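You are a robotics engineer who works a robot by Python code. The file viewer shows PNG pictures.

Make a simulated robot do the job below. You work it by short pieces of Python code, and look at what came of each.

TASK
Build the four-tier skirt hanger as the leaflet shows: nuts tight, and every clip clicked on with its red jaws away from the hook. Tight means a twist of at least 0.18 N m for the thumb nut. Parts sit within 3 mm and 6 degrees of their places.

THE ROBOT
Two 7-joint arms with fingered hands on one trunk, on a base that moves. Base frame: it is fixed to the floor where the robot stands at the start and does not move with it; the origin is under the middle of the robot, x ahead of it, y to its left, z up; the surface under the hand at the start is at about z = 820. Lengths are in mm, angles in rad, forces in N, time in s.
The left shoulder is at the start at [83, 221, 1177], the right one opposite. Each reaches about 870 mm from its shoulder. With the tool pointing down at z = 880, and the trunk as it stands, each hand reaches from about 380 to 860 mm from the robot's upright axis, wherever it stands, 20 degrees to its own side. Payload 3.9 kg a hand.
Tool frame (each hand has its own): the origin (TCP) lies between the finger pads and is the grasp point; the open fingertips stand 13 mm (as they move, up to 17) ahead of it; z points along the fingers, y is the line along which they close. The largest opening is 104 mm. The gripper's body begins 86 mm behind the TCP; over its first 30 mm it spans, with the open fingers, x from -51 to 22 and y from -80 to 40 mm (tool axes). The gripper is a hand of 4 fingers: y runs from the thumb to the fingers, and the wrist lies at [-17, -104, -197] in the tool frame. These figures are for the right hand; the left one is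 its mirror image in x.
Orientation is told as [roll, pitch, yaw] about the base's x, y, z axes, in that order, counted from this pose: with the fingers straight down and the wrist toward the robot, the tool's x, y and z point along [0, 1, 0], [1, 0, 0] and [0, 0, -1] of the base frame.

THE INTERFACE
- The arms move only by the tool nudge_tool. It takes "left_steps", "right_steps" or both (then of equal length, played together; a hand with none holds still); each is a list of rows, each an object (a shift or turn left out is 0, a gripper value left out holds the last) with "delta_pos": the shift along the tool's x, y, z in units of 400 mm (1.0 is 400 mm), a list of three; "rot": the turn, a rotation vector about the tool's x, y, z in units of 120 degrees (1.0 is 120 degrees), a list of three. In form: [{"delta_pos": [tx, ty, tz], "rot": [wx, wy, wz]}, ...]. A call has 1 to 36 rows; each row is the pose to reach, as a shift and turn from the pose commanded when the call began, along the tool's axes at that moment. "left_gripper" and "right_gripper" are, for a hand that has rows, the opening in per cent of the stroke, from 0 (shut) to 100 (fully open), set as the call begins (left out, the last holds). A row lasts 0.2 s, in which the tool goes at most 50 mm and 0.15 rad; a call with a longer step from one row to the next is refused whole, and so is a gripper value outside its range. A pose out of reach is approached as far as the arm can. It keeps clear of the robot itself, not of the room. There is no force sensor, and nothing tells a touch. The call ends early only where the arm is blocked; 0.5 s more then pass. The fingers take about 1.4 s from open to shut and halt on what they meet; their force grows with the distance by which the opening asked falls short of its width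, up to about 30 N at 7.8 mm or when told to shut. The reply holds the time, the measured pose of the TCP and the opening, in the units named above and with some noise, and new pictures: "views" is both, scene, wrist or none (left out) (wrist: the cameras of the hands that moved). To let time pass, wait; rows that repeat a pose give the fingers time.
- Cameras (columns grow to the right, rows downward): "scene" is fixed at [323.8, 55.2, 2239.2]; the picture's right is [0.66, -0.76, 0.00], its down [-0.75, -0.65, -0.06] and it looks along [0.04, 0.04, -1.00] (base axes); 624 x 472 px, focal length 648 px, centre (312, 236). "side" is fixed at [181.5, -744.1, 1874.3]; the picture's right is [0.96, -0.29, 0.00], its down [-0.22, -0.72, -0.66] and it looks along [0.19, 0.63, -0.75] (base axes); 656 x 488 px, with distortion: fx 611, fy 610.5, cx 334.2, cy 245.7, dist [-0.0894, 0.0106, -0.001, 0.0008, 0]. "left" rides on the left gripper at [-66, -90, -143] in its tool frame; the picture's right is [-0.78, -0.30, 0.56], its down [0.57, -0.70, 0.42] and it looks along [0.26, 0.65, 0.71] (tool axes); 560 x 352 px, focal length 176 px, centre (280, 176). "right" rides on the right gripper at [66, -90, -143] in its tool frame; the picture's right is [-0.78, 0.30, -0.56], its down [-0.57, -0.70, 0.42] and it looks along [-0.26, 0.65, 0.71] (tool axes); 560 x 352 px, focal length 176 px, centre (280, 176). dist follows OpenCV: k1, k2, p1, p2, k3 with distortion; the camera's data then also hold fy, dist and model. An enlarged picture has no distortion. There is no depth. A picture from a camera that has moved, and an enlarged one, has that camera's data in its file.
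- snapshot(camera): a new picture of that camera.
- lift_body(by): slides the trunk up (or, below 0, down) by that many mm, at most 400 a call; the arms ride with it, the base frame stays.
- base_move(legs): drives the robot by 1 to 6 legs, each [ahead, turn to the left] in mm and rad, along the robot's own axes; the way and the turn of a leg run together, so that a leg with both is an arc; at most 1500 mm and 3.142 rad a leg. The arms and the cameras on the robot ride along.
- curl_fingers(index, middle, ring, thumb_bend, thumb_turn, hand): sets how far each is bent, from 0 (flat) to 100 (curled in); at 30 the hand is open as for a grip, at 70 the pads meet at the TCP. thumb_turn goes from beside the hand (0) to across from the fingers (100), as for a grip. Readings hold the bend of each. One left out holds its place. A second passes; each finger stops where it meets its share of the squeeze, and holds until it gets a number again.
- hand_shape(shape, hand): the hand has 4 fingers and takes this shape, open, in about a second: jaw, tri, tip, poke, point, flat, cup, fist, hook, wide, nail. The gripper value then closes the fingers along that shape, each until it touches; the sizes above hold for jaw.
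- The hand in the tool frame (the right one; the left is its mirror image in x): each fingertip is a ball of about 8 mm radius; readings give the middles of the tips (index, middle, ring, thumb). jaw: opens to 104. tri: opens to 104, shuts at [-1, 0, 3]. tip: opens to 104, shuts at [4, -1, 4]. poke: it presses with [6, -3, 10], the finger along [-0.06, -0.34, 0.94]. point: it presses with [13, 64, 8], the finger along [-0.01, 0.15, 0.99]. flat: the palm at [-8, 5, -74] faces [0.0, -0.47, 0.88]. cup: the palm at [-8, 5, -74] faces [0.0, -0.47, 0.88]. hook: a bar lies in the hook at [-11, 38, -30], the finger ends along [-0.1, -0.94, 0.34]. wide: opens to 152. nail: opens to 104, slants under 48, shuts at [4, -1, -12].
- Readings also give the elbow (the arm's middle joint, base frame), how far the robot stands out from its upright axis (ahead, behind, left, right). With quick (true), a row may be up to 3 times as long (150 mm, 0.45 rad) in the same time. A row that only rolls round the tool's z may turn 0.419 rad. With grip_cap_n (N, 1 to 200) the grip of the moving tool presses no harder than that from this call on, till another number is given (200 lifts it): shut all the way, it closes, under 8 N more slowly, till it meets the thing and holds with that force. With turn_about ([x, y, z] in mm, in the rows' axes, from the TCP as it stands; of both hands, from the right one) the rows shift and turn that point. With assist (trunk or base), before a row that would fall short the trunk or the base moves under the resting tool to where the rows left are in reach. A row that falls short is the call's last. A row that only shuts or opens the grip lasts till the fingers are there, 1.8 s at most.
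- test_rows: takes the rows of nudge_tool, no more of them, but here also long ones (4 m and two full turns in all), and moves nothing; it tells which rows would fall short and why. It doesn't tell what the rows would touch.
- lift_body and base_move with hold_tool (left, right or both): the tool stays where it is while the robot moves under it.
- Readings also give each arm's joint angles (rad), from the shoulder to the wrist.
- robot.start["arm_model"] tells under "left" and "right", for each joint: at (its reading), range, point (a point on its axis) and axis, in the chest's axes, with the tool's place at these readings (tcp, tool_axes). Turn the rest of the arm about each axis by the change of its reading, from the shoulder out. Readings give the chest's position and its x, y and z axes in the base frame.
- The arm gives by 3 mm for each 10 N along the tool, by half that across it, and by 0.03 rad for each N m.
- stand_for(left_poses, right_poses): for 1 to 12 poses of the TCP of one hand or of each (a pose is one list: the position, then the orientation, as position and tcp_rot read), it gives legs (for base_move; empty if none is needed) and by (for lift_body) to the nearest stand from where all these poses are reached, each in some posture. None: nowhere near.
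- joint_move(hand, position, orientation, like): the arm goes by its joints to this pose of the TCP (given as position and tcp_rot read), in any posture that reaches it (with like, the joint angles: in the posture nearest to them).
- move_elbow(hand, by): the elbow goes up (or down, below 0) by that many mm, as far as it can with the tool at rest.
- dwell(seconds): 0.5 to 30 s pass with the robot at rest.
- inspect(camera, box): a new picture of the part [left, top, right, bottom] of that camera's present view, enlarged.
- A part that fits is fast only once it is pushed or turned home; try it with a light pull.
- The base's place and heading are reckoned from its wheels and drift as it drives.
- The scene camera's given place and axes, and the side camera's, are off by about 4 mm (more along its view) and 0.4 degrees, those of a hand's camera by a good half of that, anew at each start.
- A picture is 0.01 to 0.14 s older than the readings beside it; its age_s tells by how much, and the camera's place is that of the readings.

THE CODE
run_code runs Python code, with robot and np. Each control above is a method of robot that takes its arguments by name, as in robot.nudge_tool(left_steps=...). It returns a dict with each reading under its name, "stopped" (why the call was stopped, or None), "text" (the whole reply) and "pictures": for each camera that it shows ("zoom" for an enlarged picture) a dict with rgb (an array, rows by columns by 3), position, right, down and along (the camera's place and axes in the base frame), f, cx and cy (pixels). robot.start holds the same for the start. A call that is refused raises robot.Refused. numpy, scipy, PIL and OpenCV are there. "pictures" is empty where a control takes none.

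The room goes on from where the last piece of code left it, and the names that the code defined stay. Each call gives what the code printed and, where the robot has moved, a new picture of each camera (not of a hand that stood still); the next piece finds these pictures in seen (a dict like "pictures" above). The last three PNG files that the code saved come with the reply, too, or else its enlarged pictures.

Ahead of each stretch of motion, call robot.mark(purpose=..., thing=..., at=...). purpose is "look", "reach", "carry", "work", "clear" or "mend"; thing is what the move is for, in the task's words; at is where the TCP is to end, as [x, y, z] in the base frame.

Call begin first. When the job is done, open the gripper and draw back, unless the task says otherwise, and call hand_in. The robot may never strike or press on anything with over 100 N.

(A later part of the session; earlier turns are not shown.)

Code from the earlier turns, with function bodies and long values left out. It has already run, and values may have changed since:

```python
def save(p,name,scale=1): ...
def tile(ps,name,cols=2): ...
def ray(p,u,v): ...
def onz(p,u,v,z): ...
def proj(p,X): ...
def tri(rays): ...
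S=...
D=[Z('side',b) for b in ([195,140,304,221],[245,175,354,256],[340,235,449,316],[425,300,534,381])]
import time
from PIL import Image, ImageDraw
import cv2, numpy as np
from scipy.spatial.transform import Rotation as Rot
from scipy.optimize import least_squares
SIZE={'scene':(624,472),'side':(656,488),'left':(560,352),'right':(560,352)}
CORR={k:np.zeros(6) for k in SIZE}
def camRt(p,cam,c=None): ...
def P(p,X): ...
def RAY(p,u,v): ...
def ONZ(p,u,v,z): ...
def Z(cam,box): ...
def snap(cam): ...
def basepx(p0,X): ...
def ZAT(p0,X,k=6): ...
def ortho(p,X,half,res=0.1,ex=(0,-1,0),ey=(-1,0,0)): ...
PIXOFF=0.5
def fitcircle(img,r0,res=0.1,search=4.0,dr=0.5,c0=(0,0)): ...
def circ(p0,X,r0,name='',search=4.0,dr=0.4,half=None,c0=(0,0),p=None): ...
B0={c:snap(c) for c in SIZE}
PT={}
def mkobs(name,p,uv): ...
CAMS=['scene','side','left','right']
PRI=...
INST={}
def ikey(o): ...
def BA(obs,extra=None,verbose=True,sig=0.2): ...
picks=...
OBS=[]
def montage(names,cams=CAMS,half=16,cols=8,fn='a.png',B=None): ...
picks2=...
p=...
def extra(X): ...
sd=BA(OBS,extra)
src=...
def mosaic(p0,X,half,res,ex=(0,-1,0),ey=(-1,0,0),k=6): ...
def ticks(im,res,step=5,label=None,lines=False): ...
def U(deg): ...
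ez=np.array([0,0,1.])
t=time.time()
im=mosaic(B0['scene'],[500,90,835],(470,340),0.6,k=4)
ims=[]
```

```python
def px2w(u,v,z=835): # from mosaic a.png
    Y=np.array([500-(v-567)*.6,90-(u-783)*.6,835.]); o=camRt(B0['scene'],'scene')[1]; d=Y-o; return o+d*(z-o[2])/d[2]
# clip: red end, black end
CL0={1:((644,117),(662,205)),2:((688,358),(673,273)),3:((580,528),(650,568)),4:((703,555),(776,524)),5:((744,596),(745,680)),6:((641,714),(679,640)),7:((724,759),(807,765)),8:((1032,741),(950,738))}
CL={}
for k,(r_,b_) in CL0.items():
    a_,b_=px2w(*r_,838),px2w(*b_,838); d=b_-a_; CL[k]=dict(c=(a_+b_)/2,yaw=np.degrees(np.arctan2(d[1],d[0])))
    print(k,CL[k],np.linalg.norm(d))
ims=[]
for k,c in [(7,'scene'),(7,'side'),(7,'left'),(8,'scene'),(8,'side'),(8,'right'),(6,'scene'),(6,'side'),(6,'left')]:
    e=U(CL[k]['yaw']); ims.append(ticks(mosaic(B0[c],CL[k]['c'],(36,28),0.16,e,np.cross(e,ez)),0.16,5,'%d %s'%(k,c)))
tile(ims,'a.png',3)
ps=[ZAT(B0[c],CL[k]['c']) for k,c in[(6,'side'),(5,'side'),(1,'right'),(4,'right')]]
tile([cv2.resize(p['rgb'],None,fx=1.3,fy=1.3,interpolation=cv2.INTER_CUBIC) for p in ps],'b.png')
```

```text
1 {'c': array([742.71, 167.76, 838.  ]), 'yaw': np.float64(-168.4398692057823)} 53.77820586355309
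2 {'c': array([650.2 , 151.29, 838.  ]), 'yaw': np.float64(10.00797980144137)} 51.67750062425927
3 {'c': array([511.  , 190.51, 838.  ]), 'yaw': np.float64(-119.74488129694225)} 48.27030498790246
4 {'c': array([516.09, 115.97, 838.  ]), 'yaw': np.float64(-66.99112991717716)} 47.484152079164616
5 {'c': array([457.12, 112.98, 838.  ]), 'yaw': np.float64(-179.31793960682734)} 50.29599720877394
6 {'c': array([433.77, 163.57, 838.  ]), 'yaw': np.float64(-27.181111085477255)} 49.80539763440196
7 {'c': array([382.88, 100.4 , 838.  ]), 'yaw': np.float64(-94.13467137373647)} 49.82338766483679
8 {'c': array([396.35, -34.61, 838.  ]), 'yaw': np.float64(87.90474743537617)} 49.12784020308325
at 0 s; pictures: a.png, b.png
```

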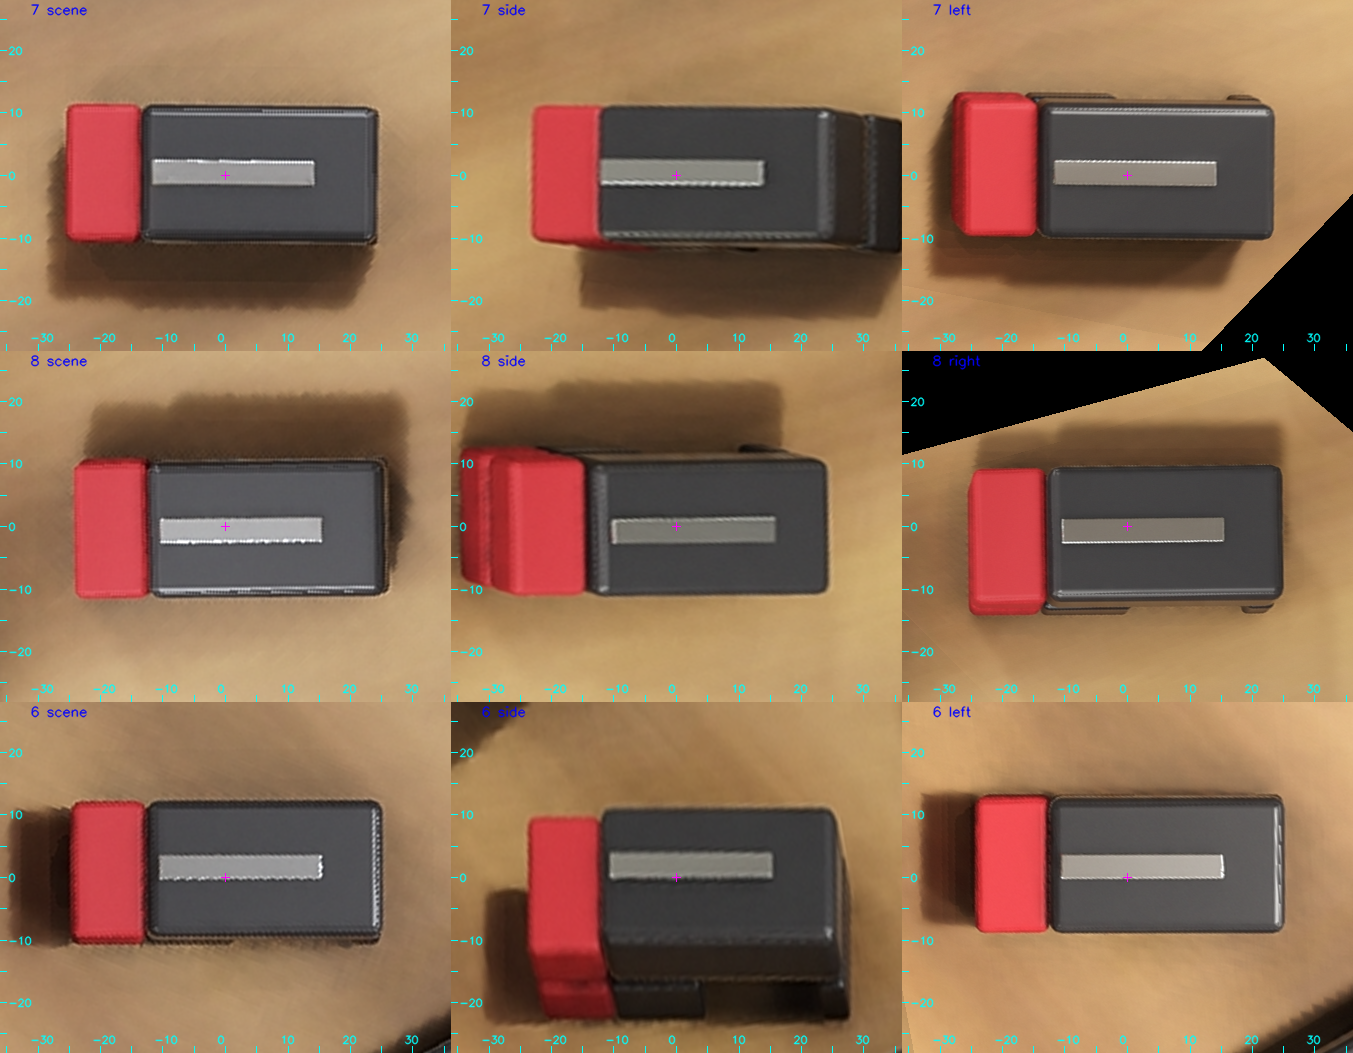

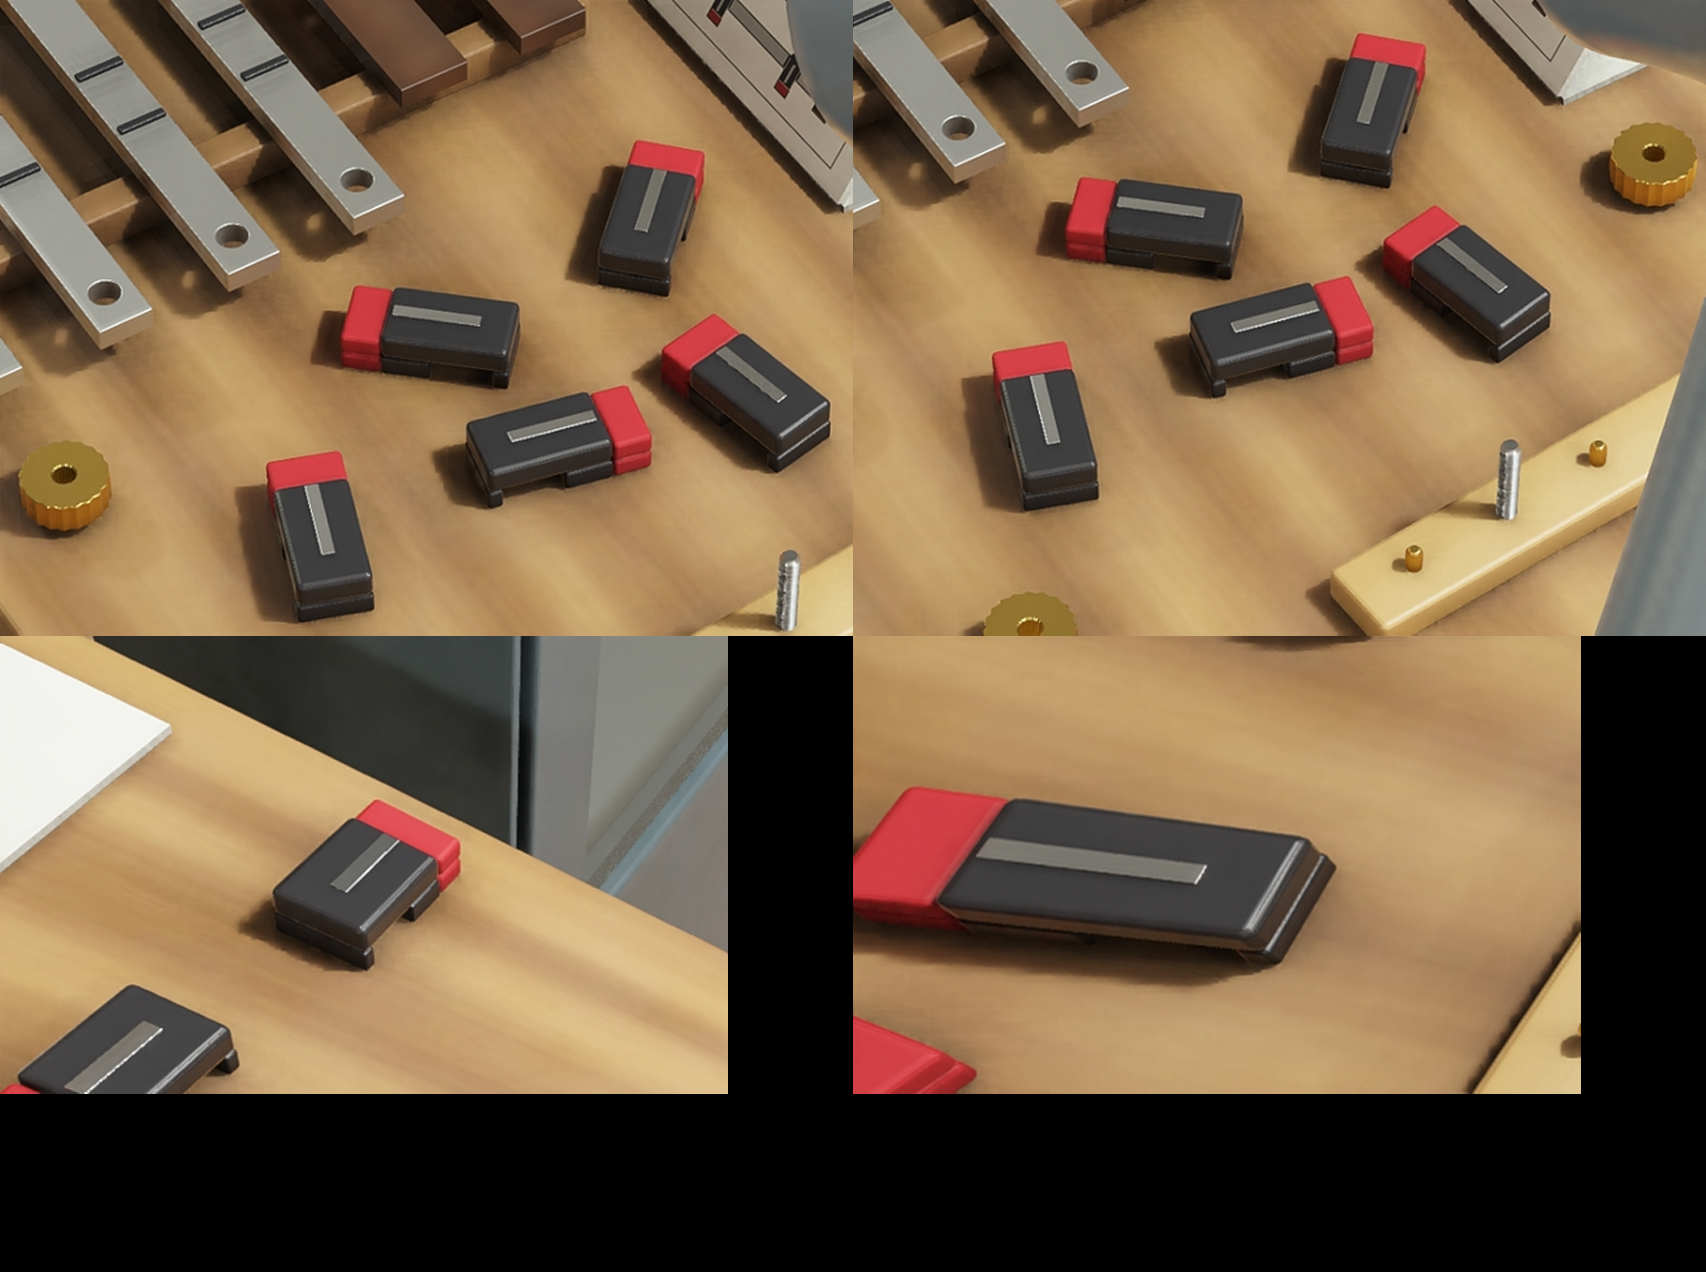

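```python
def rectfit(img,res,L,Wd,a0=0,sxy=3,sa=5):
    g=cv2.GaussianBlur(img.astype(np.float32),(0,0),1.0); gx=cv2.Sobel(g,cv2.CV_32F,1,0); gy=cv2.Sobel(g,cv2.CV_32F,0,1)
    cy,cx=(img.shape[0]-1)/2,(img.shape[1]-1)/2
    s=np.linspace(-.45,.45,24); e=np.linspace(-.35,.35,8)
    pts=np.concatenate([np.c_[s*L,np.full(24,Wd/2)],np.c_[s*L,np.full(24,-Wd/2)],np.c_[np.full(8,L/2),e*Wd],np.c_[np.full(8,-L/2),e*Wd]])
    nr=np.concatenate([np.tile([0,1],(48,1)),np.tile([1,0],(16,1))]).astype(float)
    def sc(ox,oy,a):
        c,s_=np.cos(a),np.sin(a); Rm=np.array([[c,-s_],[s_,c]]); q=pts@Rm.T; n=nr@Rm.T
        xs=(cx+(ox[:,None]+q[:,0])/res).astype(np.float32); ys=(cy+(oy[:,None]+q[:,1])/res).astype(np.float32)
        m=np.linalg.norm(cv2.remap(gx,xs,ys,1)*n[None,:,0,None]+cv2.remap(gy,xs,ys,1)*n[None,:,1,None],axis=2)
        return np.sqrt(m).mean(1)
    best=(-1,0,0,np.radians(a0))
    for span,st,asp,ast in[(sxy,.2,sa,.5),(.25,.05,.5,.1)]:
        gr=np.arange(-span,span+1e-6,st); ox,oy=[q.ravel() for q in np.meshgrid(gr+best[1],gr+best[2])]
        for a in best[3]+np.radians(np.arange(-asp,asp+1e-6,ast)):
            v=sc(ox,oy,a); i=v.argmax()
            if v[i]>best[0]: best=(v[i],ox[i],oy[i],a)
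    return best
def stripe(p0,c,yaw,sxy=4,sa=6,p=None):
    # c: centre of the stripe guess; returns centre and yaw
    e=U(yaw); ey=np.cross(e,ez); p=p or ZAT(p0,c); im=ortho(p,c,(30,16),0.15,e,ey)
    s,ox,oy,a=rectfit(im,0.15,26,4,0,sxy,sa)
    box=cv2.boxPoints(((200+ox/.15,107+oy/.15),(26/.15,4/.15),np.degrees(a)))
    cv2.polylines(im,[np.round(box*16).astype(np.int32)],True,(0,255,0),1,cv2.LINE_AA,4)
    return c+e*ox+ey*oy,yaw-np.degrees(a),im,p
ims=[]
for k in CL:
    c=CL[k]['c']+U(CL[k]['yaw'])*2; c[2]=838.4
    c,y,im,p=stripe(B0['scene'],c,CL[k]['yaw'],5,8); CL[k].update(s=c,yaw=y); ims.append(im); PT['C%d'%k]=c.copy(); OBS.append(mkobs('C%d'%k,p,P(p,c)))
    for cam in ['side','left','right']:
        if ZAT(B0[cam],c) is None: ims.append(im*0); continue
        c2,y2,im,p=stripe(B0[cam],c,y,2,2); ims.append(im); print(k,cam,c2-c,round(y2-y,2)); CL[k]['o_'+cam]=mkobs('C%d'%k,p,P(p,c2))
tile(ims,'a.png',4)
ims=[]
for k in (6,5):
    e=U(CL[k]['yaw']); n=np.cross(e,ez); n*=np.sign(n@(B0['side']['position']-CL[k]['s']))
    X=CL[k]['s']+n*11; X[2]=830
    ims.append(ticks(mosaic(B0['side'],X,(32,14),0.1,e,-ez),0.1,2.5,'clip %d z0=830'%k))
dr=PT['rs1']-PT['rb1']; dr/=np.linalg.norm(dr); print('rail yaw',np.degrees(np.arctan2(dr[1],dr[0]))-90)
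X=PT['rb2']-dr*12; X[2]=840; ims.append(ticks(mosaic(B0['side'],X,(32,14),0.1,np.cross(dr,ez),-ez),0.1,2.5,'rail end z0=840'))
X=PT['s1b']-dr*50; X[2]=840; ims.append(ticks(mosaic(B0['side'],X,(32,14),0.1,np.cross(dr,ez),-ez),0.1,2.5,'strip end z0=840'))
ims.append(ticks(mosaic(B0['left'],PT['s1b']-dr*30,(32,14),0.1,dr,np.cross(dr,ez)),0.1,2.5,'strip top'))
ims.append(ticks(mosaic(B0['scene'],PT['rb1']+dr*15,(32,14),0.1,dr,np.cross(dr,ez)),0.1,2.5,'rail top'))
tile(ims,'b.png',2)
ims=[ticks(mosaic(B0['scene'],(PT['rb1']+PT['rs1'])/2,(160,14),0.22,-dr,-np.cross(dr,ez)),0.22,5,'rail 1')]
fu=(PT['L1']+PT['R1']-PT['L4']-PT['R4']); fu[2]=0; fu/=np.linalg.norm(fu); fv=np.cross(ez,fu); print('frame yaw',np.degrees(np.arctan2(fu[1],fu[0])))
X=PT['H'].copy(); X[2]=835.5
ims.append(ticks(mosaic(B0['scene'],X,(160,50),0.22,-fv,-fu),0.22,5,'head'))
e=U(103); ims.append(ticks(mosaic(B0['scene'],PT['HK'],(160,45),0.22,e,np.cross(e,ez)),0.22,5,'hook'))
Image.fromarray(np.vstack(ims)).save('c.png')
```

```text
1 side [ 2.45 -0.51  0.  ] 0.0
1 left [-0.15 -0.04  0.  ] -0.3
1 right [-0.17 -0.15  0.  ] 0.0
2 side [-0.01  1.78  0.  ] 2.5
2 left [ 0.02 -0.1   0.  ] 0.0
2 right [-0.16 -0.24  0.  ] 0.0
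3 side [-0.09 -0.35  0.  ] 0.0
3 left [ 0.11 -0.01  0.  ] 0.0
4 side [ 0.09 -0.07  0.  ] 0.0
4 left [0.02 0.07 0.  ] 0.0
4 right [ 0.13 -0.16  0.  ] 0.0
5 side [ 0.06 -0.2   0.  ] 0.0
5 left [-0.1   0.05  0.  ] 0.0
6 side [ 0.11 -0.    0.  ] 0.0
6 left [0.   0.11 0.  ] 0.0
7 side [-0.07 -0.2   0.  ] 0.0
7 left [-0.04  0.1   0.  ] 0.0
8 side [0.   0.05 0.  ] 0.2
8 right [ 0.1 -0.1  0. ] 0.0
rail yaw 15.191373787838927
frame yaw 18.349954413163253
at 0 s; pictures: a.png, b.png, c.png
```

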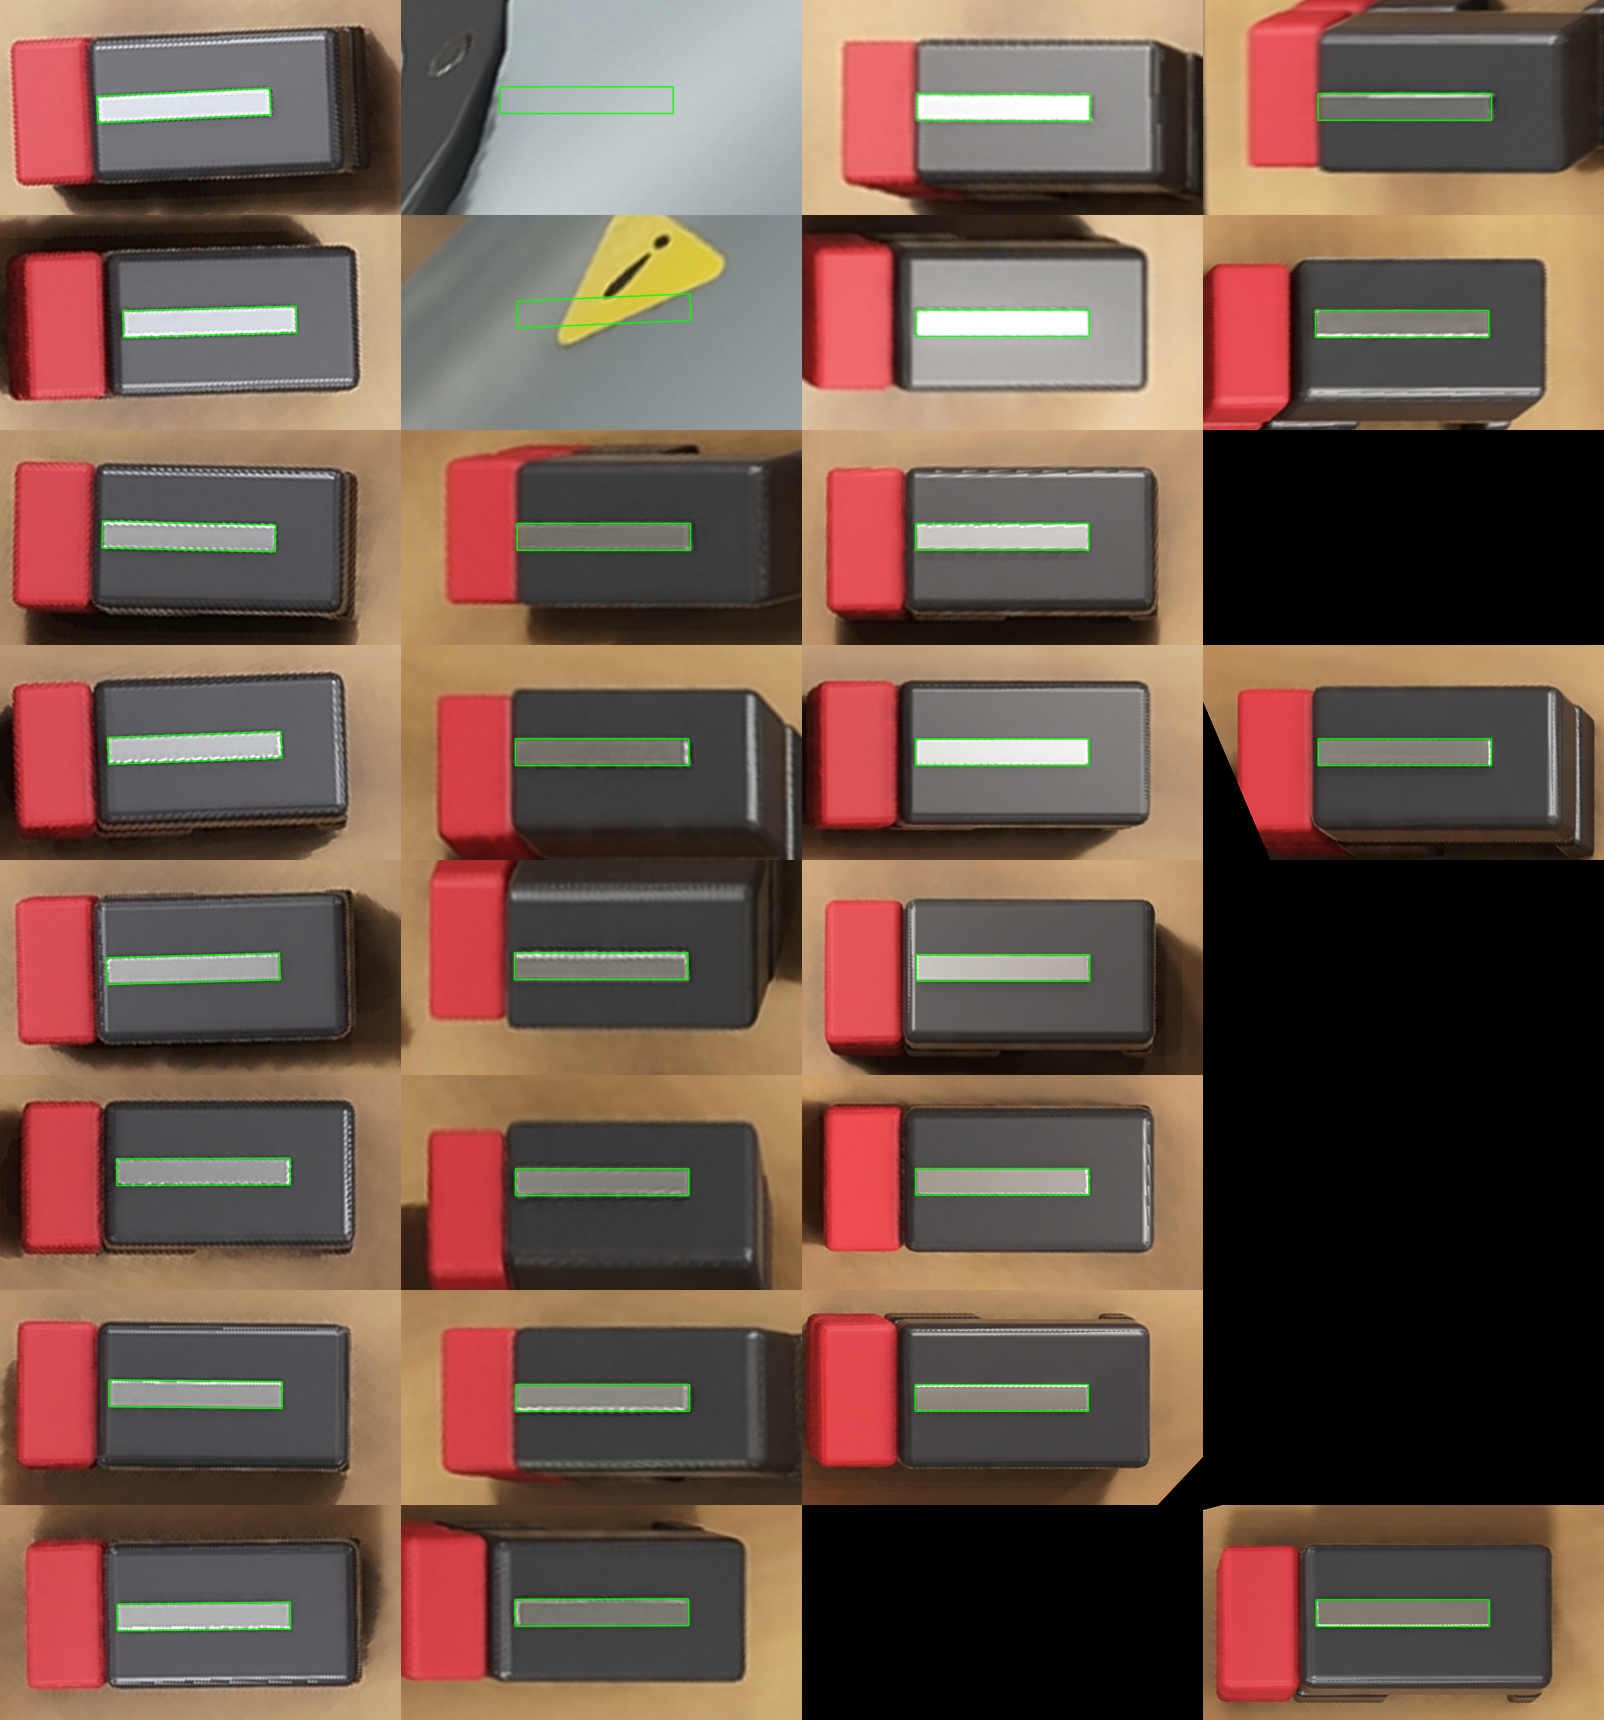

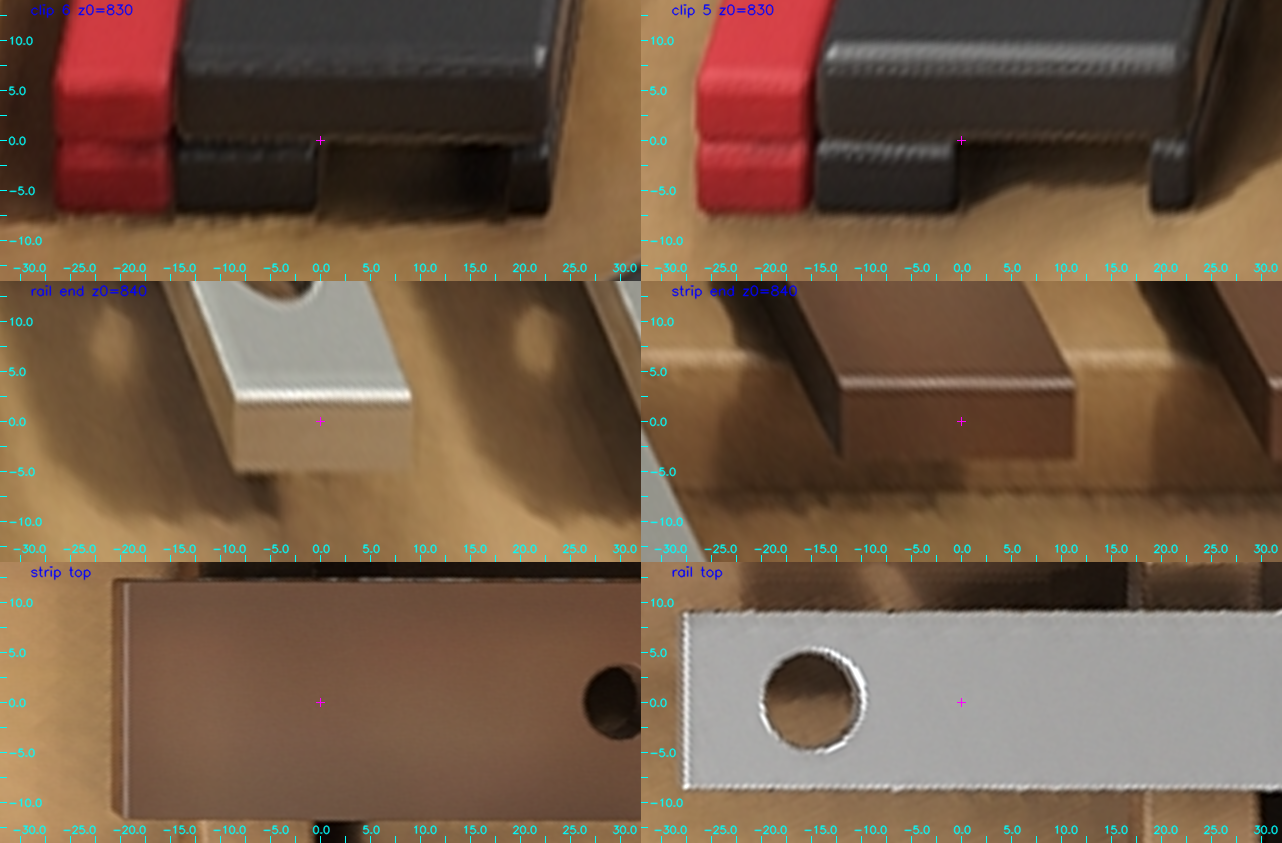

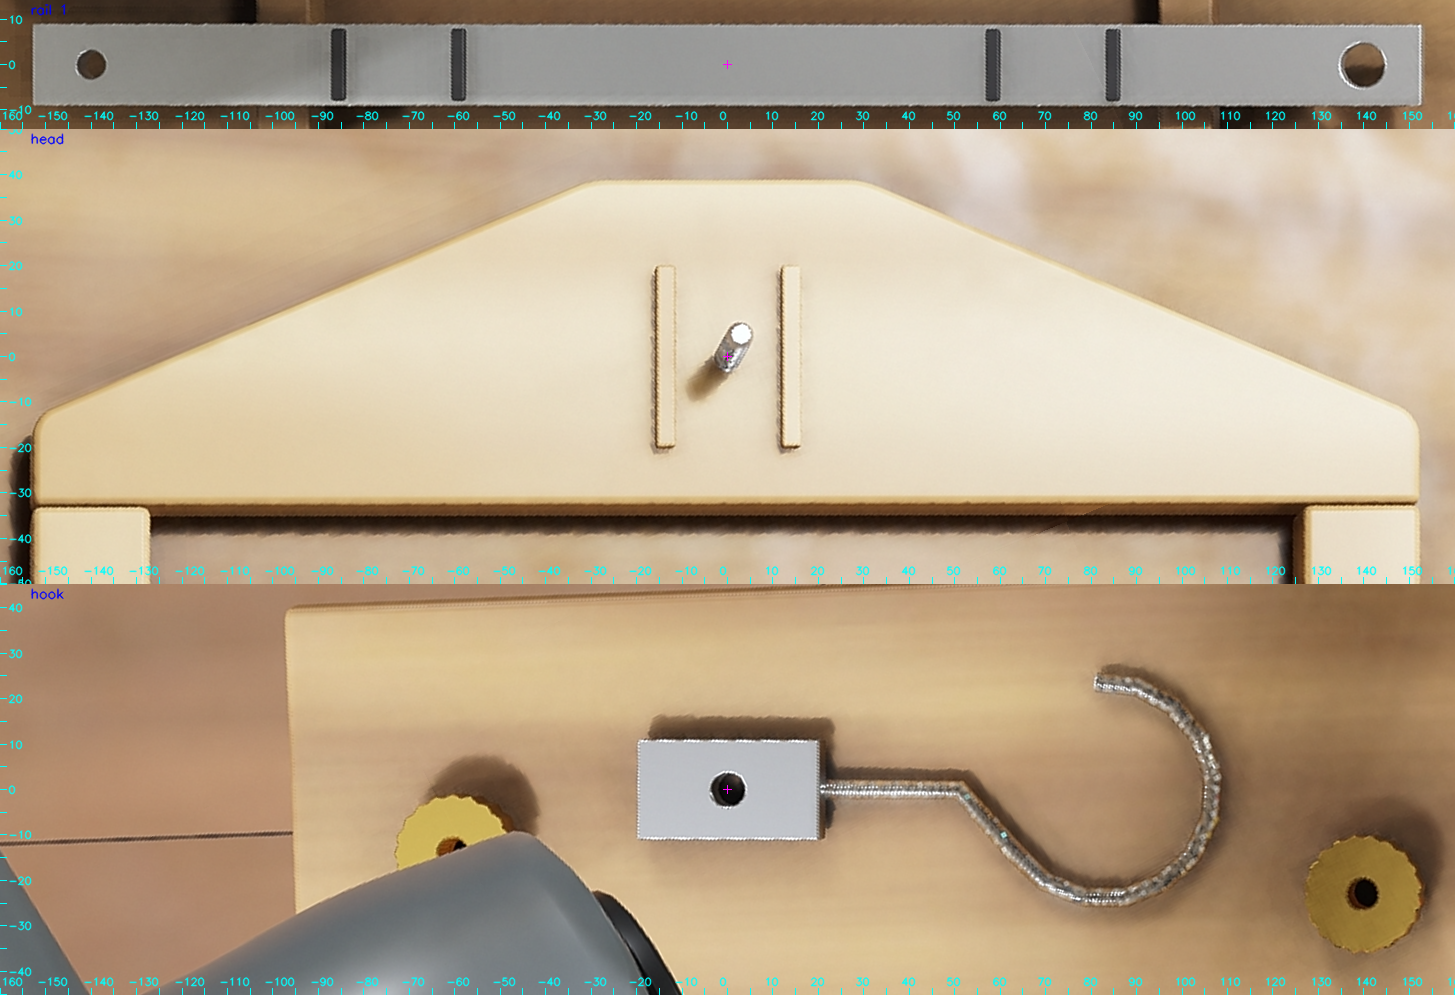

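```python
src='''
R0=np.array([[0,1,0],[1,0,0],[0,0,-1.]]).T
def RPY(rpy): return Rot.from_euler('xyz',rpy).as_matrix()@R0
def RY(deg,pitch=0,roll=0): return Rot.from_euler('z',deg,degrees=True).as_matrix()@Rot.from_euler('xy',[roll,pitch],degrees=True).as_matrix()@R0
def torpy(R): return Rot.from_matrix(R@R0.T).as_euler('xyz')
AM=robot.start['arm_model']
def FK(h,q,chest):
    m=AM[h]; R=np.eye(3); t=np.zeros(3); pts=[]; axs=[]
    for i in range(7):
        a=np.array(m['axis'][i]); a=a/np.linalg.norm(a); p=np.array(m['point'][i])
        pts.append(R@p+t+chest); axs.append(R@a)
        Ri=Rot.from_rotvec(a*(q[i]-m['at'][i])).as_matrix(); t=t+R@(p-Ri@p); R=R@Ri
    return R@np.array(m['tcp'])+t+chest, R@np.array(m['tool_axes']).T, np.array(pts), np.array(axs)
def IKstep(h,q,pos,R,chest,it=40,center=0.0):
    q=np.array(q,float); rg=np.array(AM[h]['range']); lo,hi=rg[:,0]+.04,rg[:,1]-.04
    for _ in range(it):
        p,Rc,pts,axs=FK(h,q,chest)
        e=np.r_[(pos-p)/300,Rot.from_matrix(R@Rc.T).as_rotvec()]
        if np.abs(e).max()<3e-4 and _>2: break
        J=np.vstack([np.cross(axs,p-pts).T/300,axs.T])
        m=np.minimum(q-lo,hi-q); w=np.clip(m/0.3,0.02,1); Jw=J*w
        Ji=(w[:,None]*Jw.T)@np.linalg.inv(Jw@Jw.T+1e-4*np.eye(6))
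        dq=Ji@e
        g=np.clip(0.4-(q-lo),0,1)-np.clip(0.4-(hi-q),0,1); dq+=(np.eye(7)-np.linalg.pinv(J)@J)@g*0.3
        dq*=min(1,0.3/np.abs(dq).max()); q=np.clip(q+dq,lo,hi)
    p,Rc,pts,axs=FK(h,q,chest)
    return q,np.linalg.norm(p-pos),np.linalg.norm(Rot.from_matrix(R@Rc.T).as_rotvec()),pts
'''
open('lib4.py','w').write(src); exec(src)
st=robot.start
for h in('left','right'):
    p,R,pts,_=FK(h,st[h+'_joint angles'],np.array(st['chest position'])); print(h,p,st[h+'_position'],torpy(R)); print(pts)
ps=[ZAT(B0['side'],np.array(st['left_position'])+[0,0,25]),ZAT(B0['side'],np.array(st['right_position'])+[40,0,15]),Z('left',[215,120,325,190]),Z('left',[250,220,350,300]),Z('right',[265,130,345,190]),Z('right',[230,225,320,300])]
tile(ps,'a.png',2)
# leaflet corners
pa=Z('scene',[300,20,404,160]); pb=Z('side',[350,90,460,240])
tile([pa,pb,Z('scene',[150,0,254,100]),Z('side',[270,60,380,170])],'b.png')
LF=[pa,pb]
```

```text
left [ 538.48  253.74 1119.23] [539.4, 252.5, 1119.6] [ 0.  0. -0.]
[[  69.2   154.2  1172.8 ]
 [  82.29  222.3  1177.29]
 [ 113.67  301.7  1161.92]
 [ 212.96  478.98 1138.15]
 [ 288.37  411.17 1188.11]
 [ 434.57  270.57 1315.98]
 [ 467.56  270.57 1272.  ]]
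right [ 558.16 -153.65 1078.22] [559.5, -154.7, 1078.0] [-0.  0.  0.]
[[  69.2  -152.9  1172.8 ]
 [  86.59 -219.5  1181.99]
 [ 136.44 -289.64 1171.07]
 [ 275.85 -438.82 1157.6 ]
 [ 360.11 -379.21 1203.69]
 [ 454.11 -170.4  1274.91]
 [ 487.13 -170.43 1230.96]]
at 0 s; pictures: a.png, b.png
```

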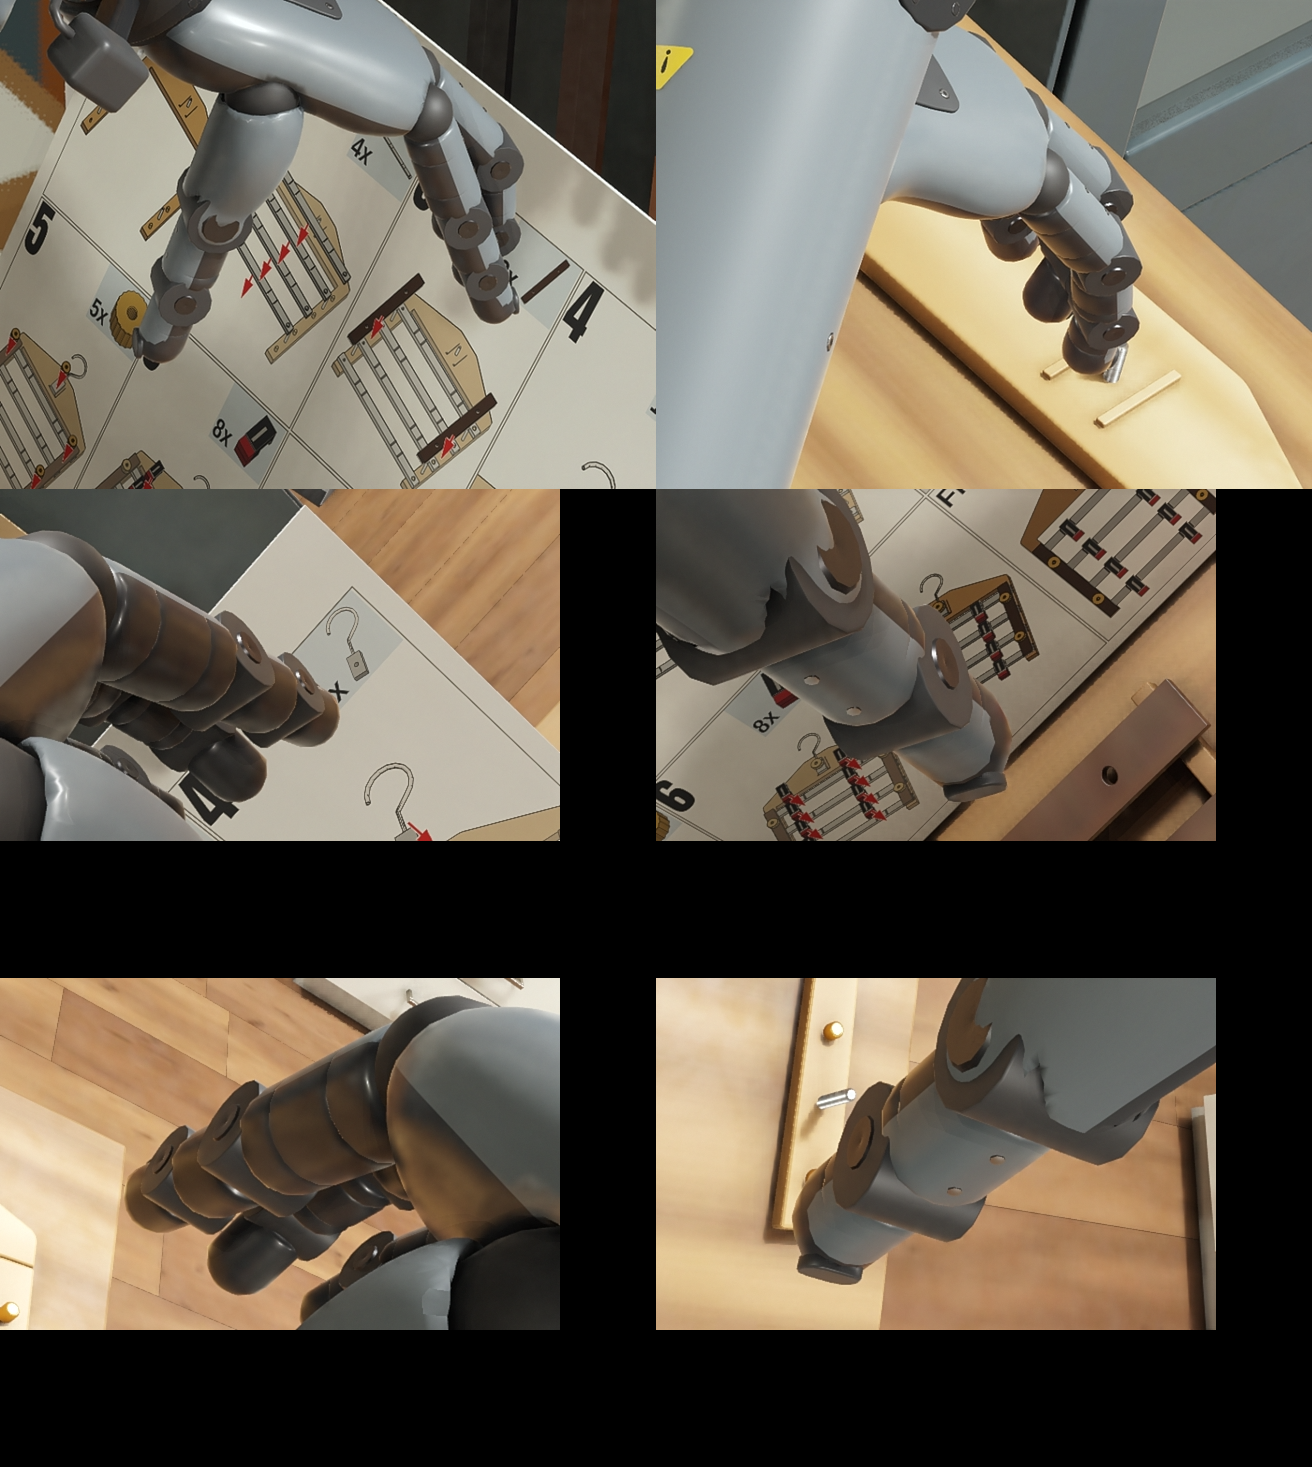

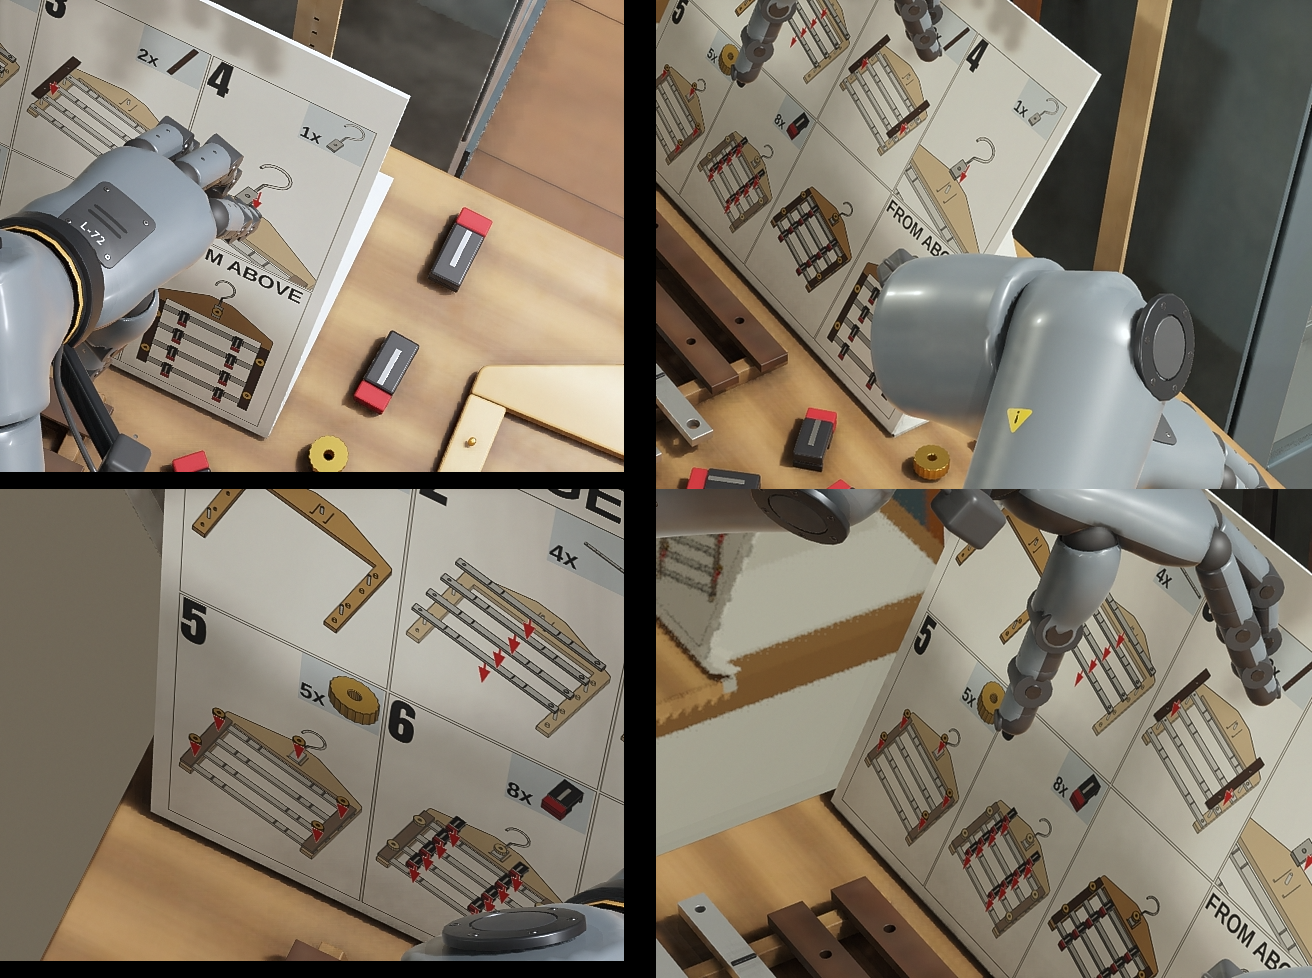

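```python
pc=Z('scene',[150,0,254,100]); pd=Z('side',[270,60,380,170])
print('leaf top right',tri([RAY(LF[0],410,96),RAY(LF[1],1101-656,74)]))
print('leaf bottom right',tri([RAY(LF[0],264,437),RAY(LF[1],893-656,436)]))
print('leaf bottom left',tri([RAY(pc,151,810-489),RAY(pd,832-656,802-489)]))
pe=Z('scene',[0,0,260,240]); pf=Z('side',[40,0,330,260])
tile([pe,pf],'a.png')
save(B0['left'],'b.png',2)
```

```text
leaf top right (array([ 714.77,  222.32, 1085.99]), [0.30310119037495203, 0.30310119037504524])
leaf bottom right (array([569.32, 184.61, 821.6 ]), [0.9047124858737938, 0.9047124858738768])
leaf bottom left (array([458.97, 587.99, 825.07]), [0.20661734972065088, 0.20661734972069373])
at 0 s; pictures: a.png, b.png
```

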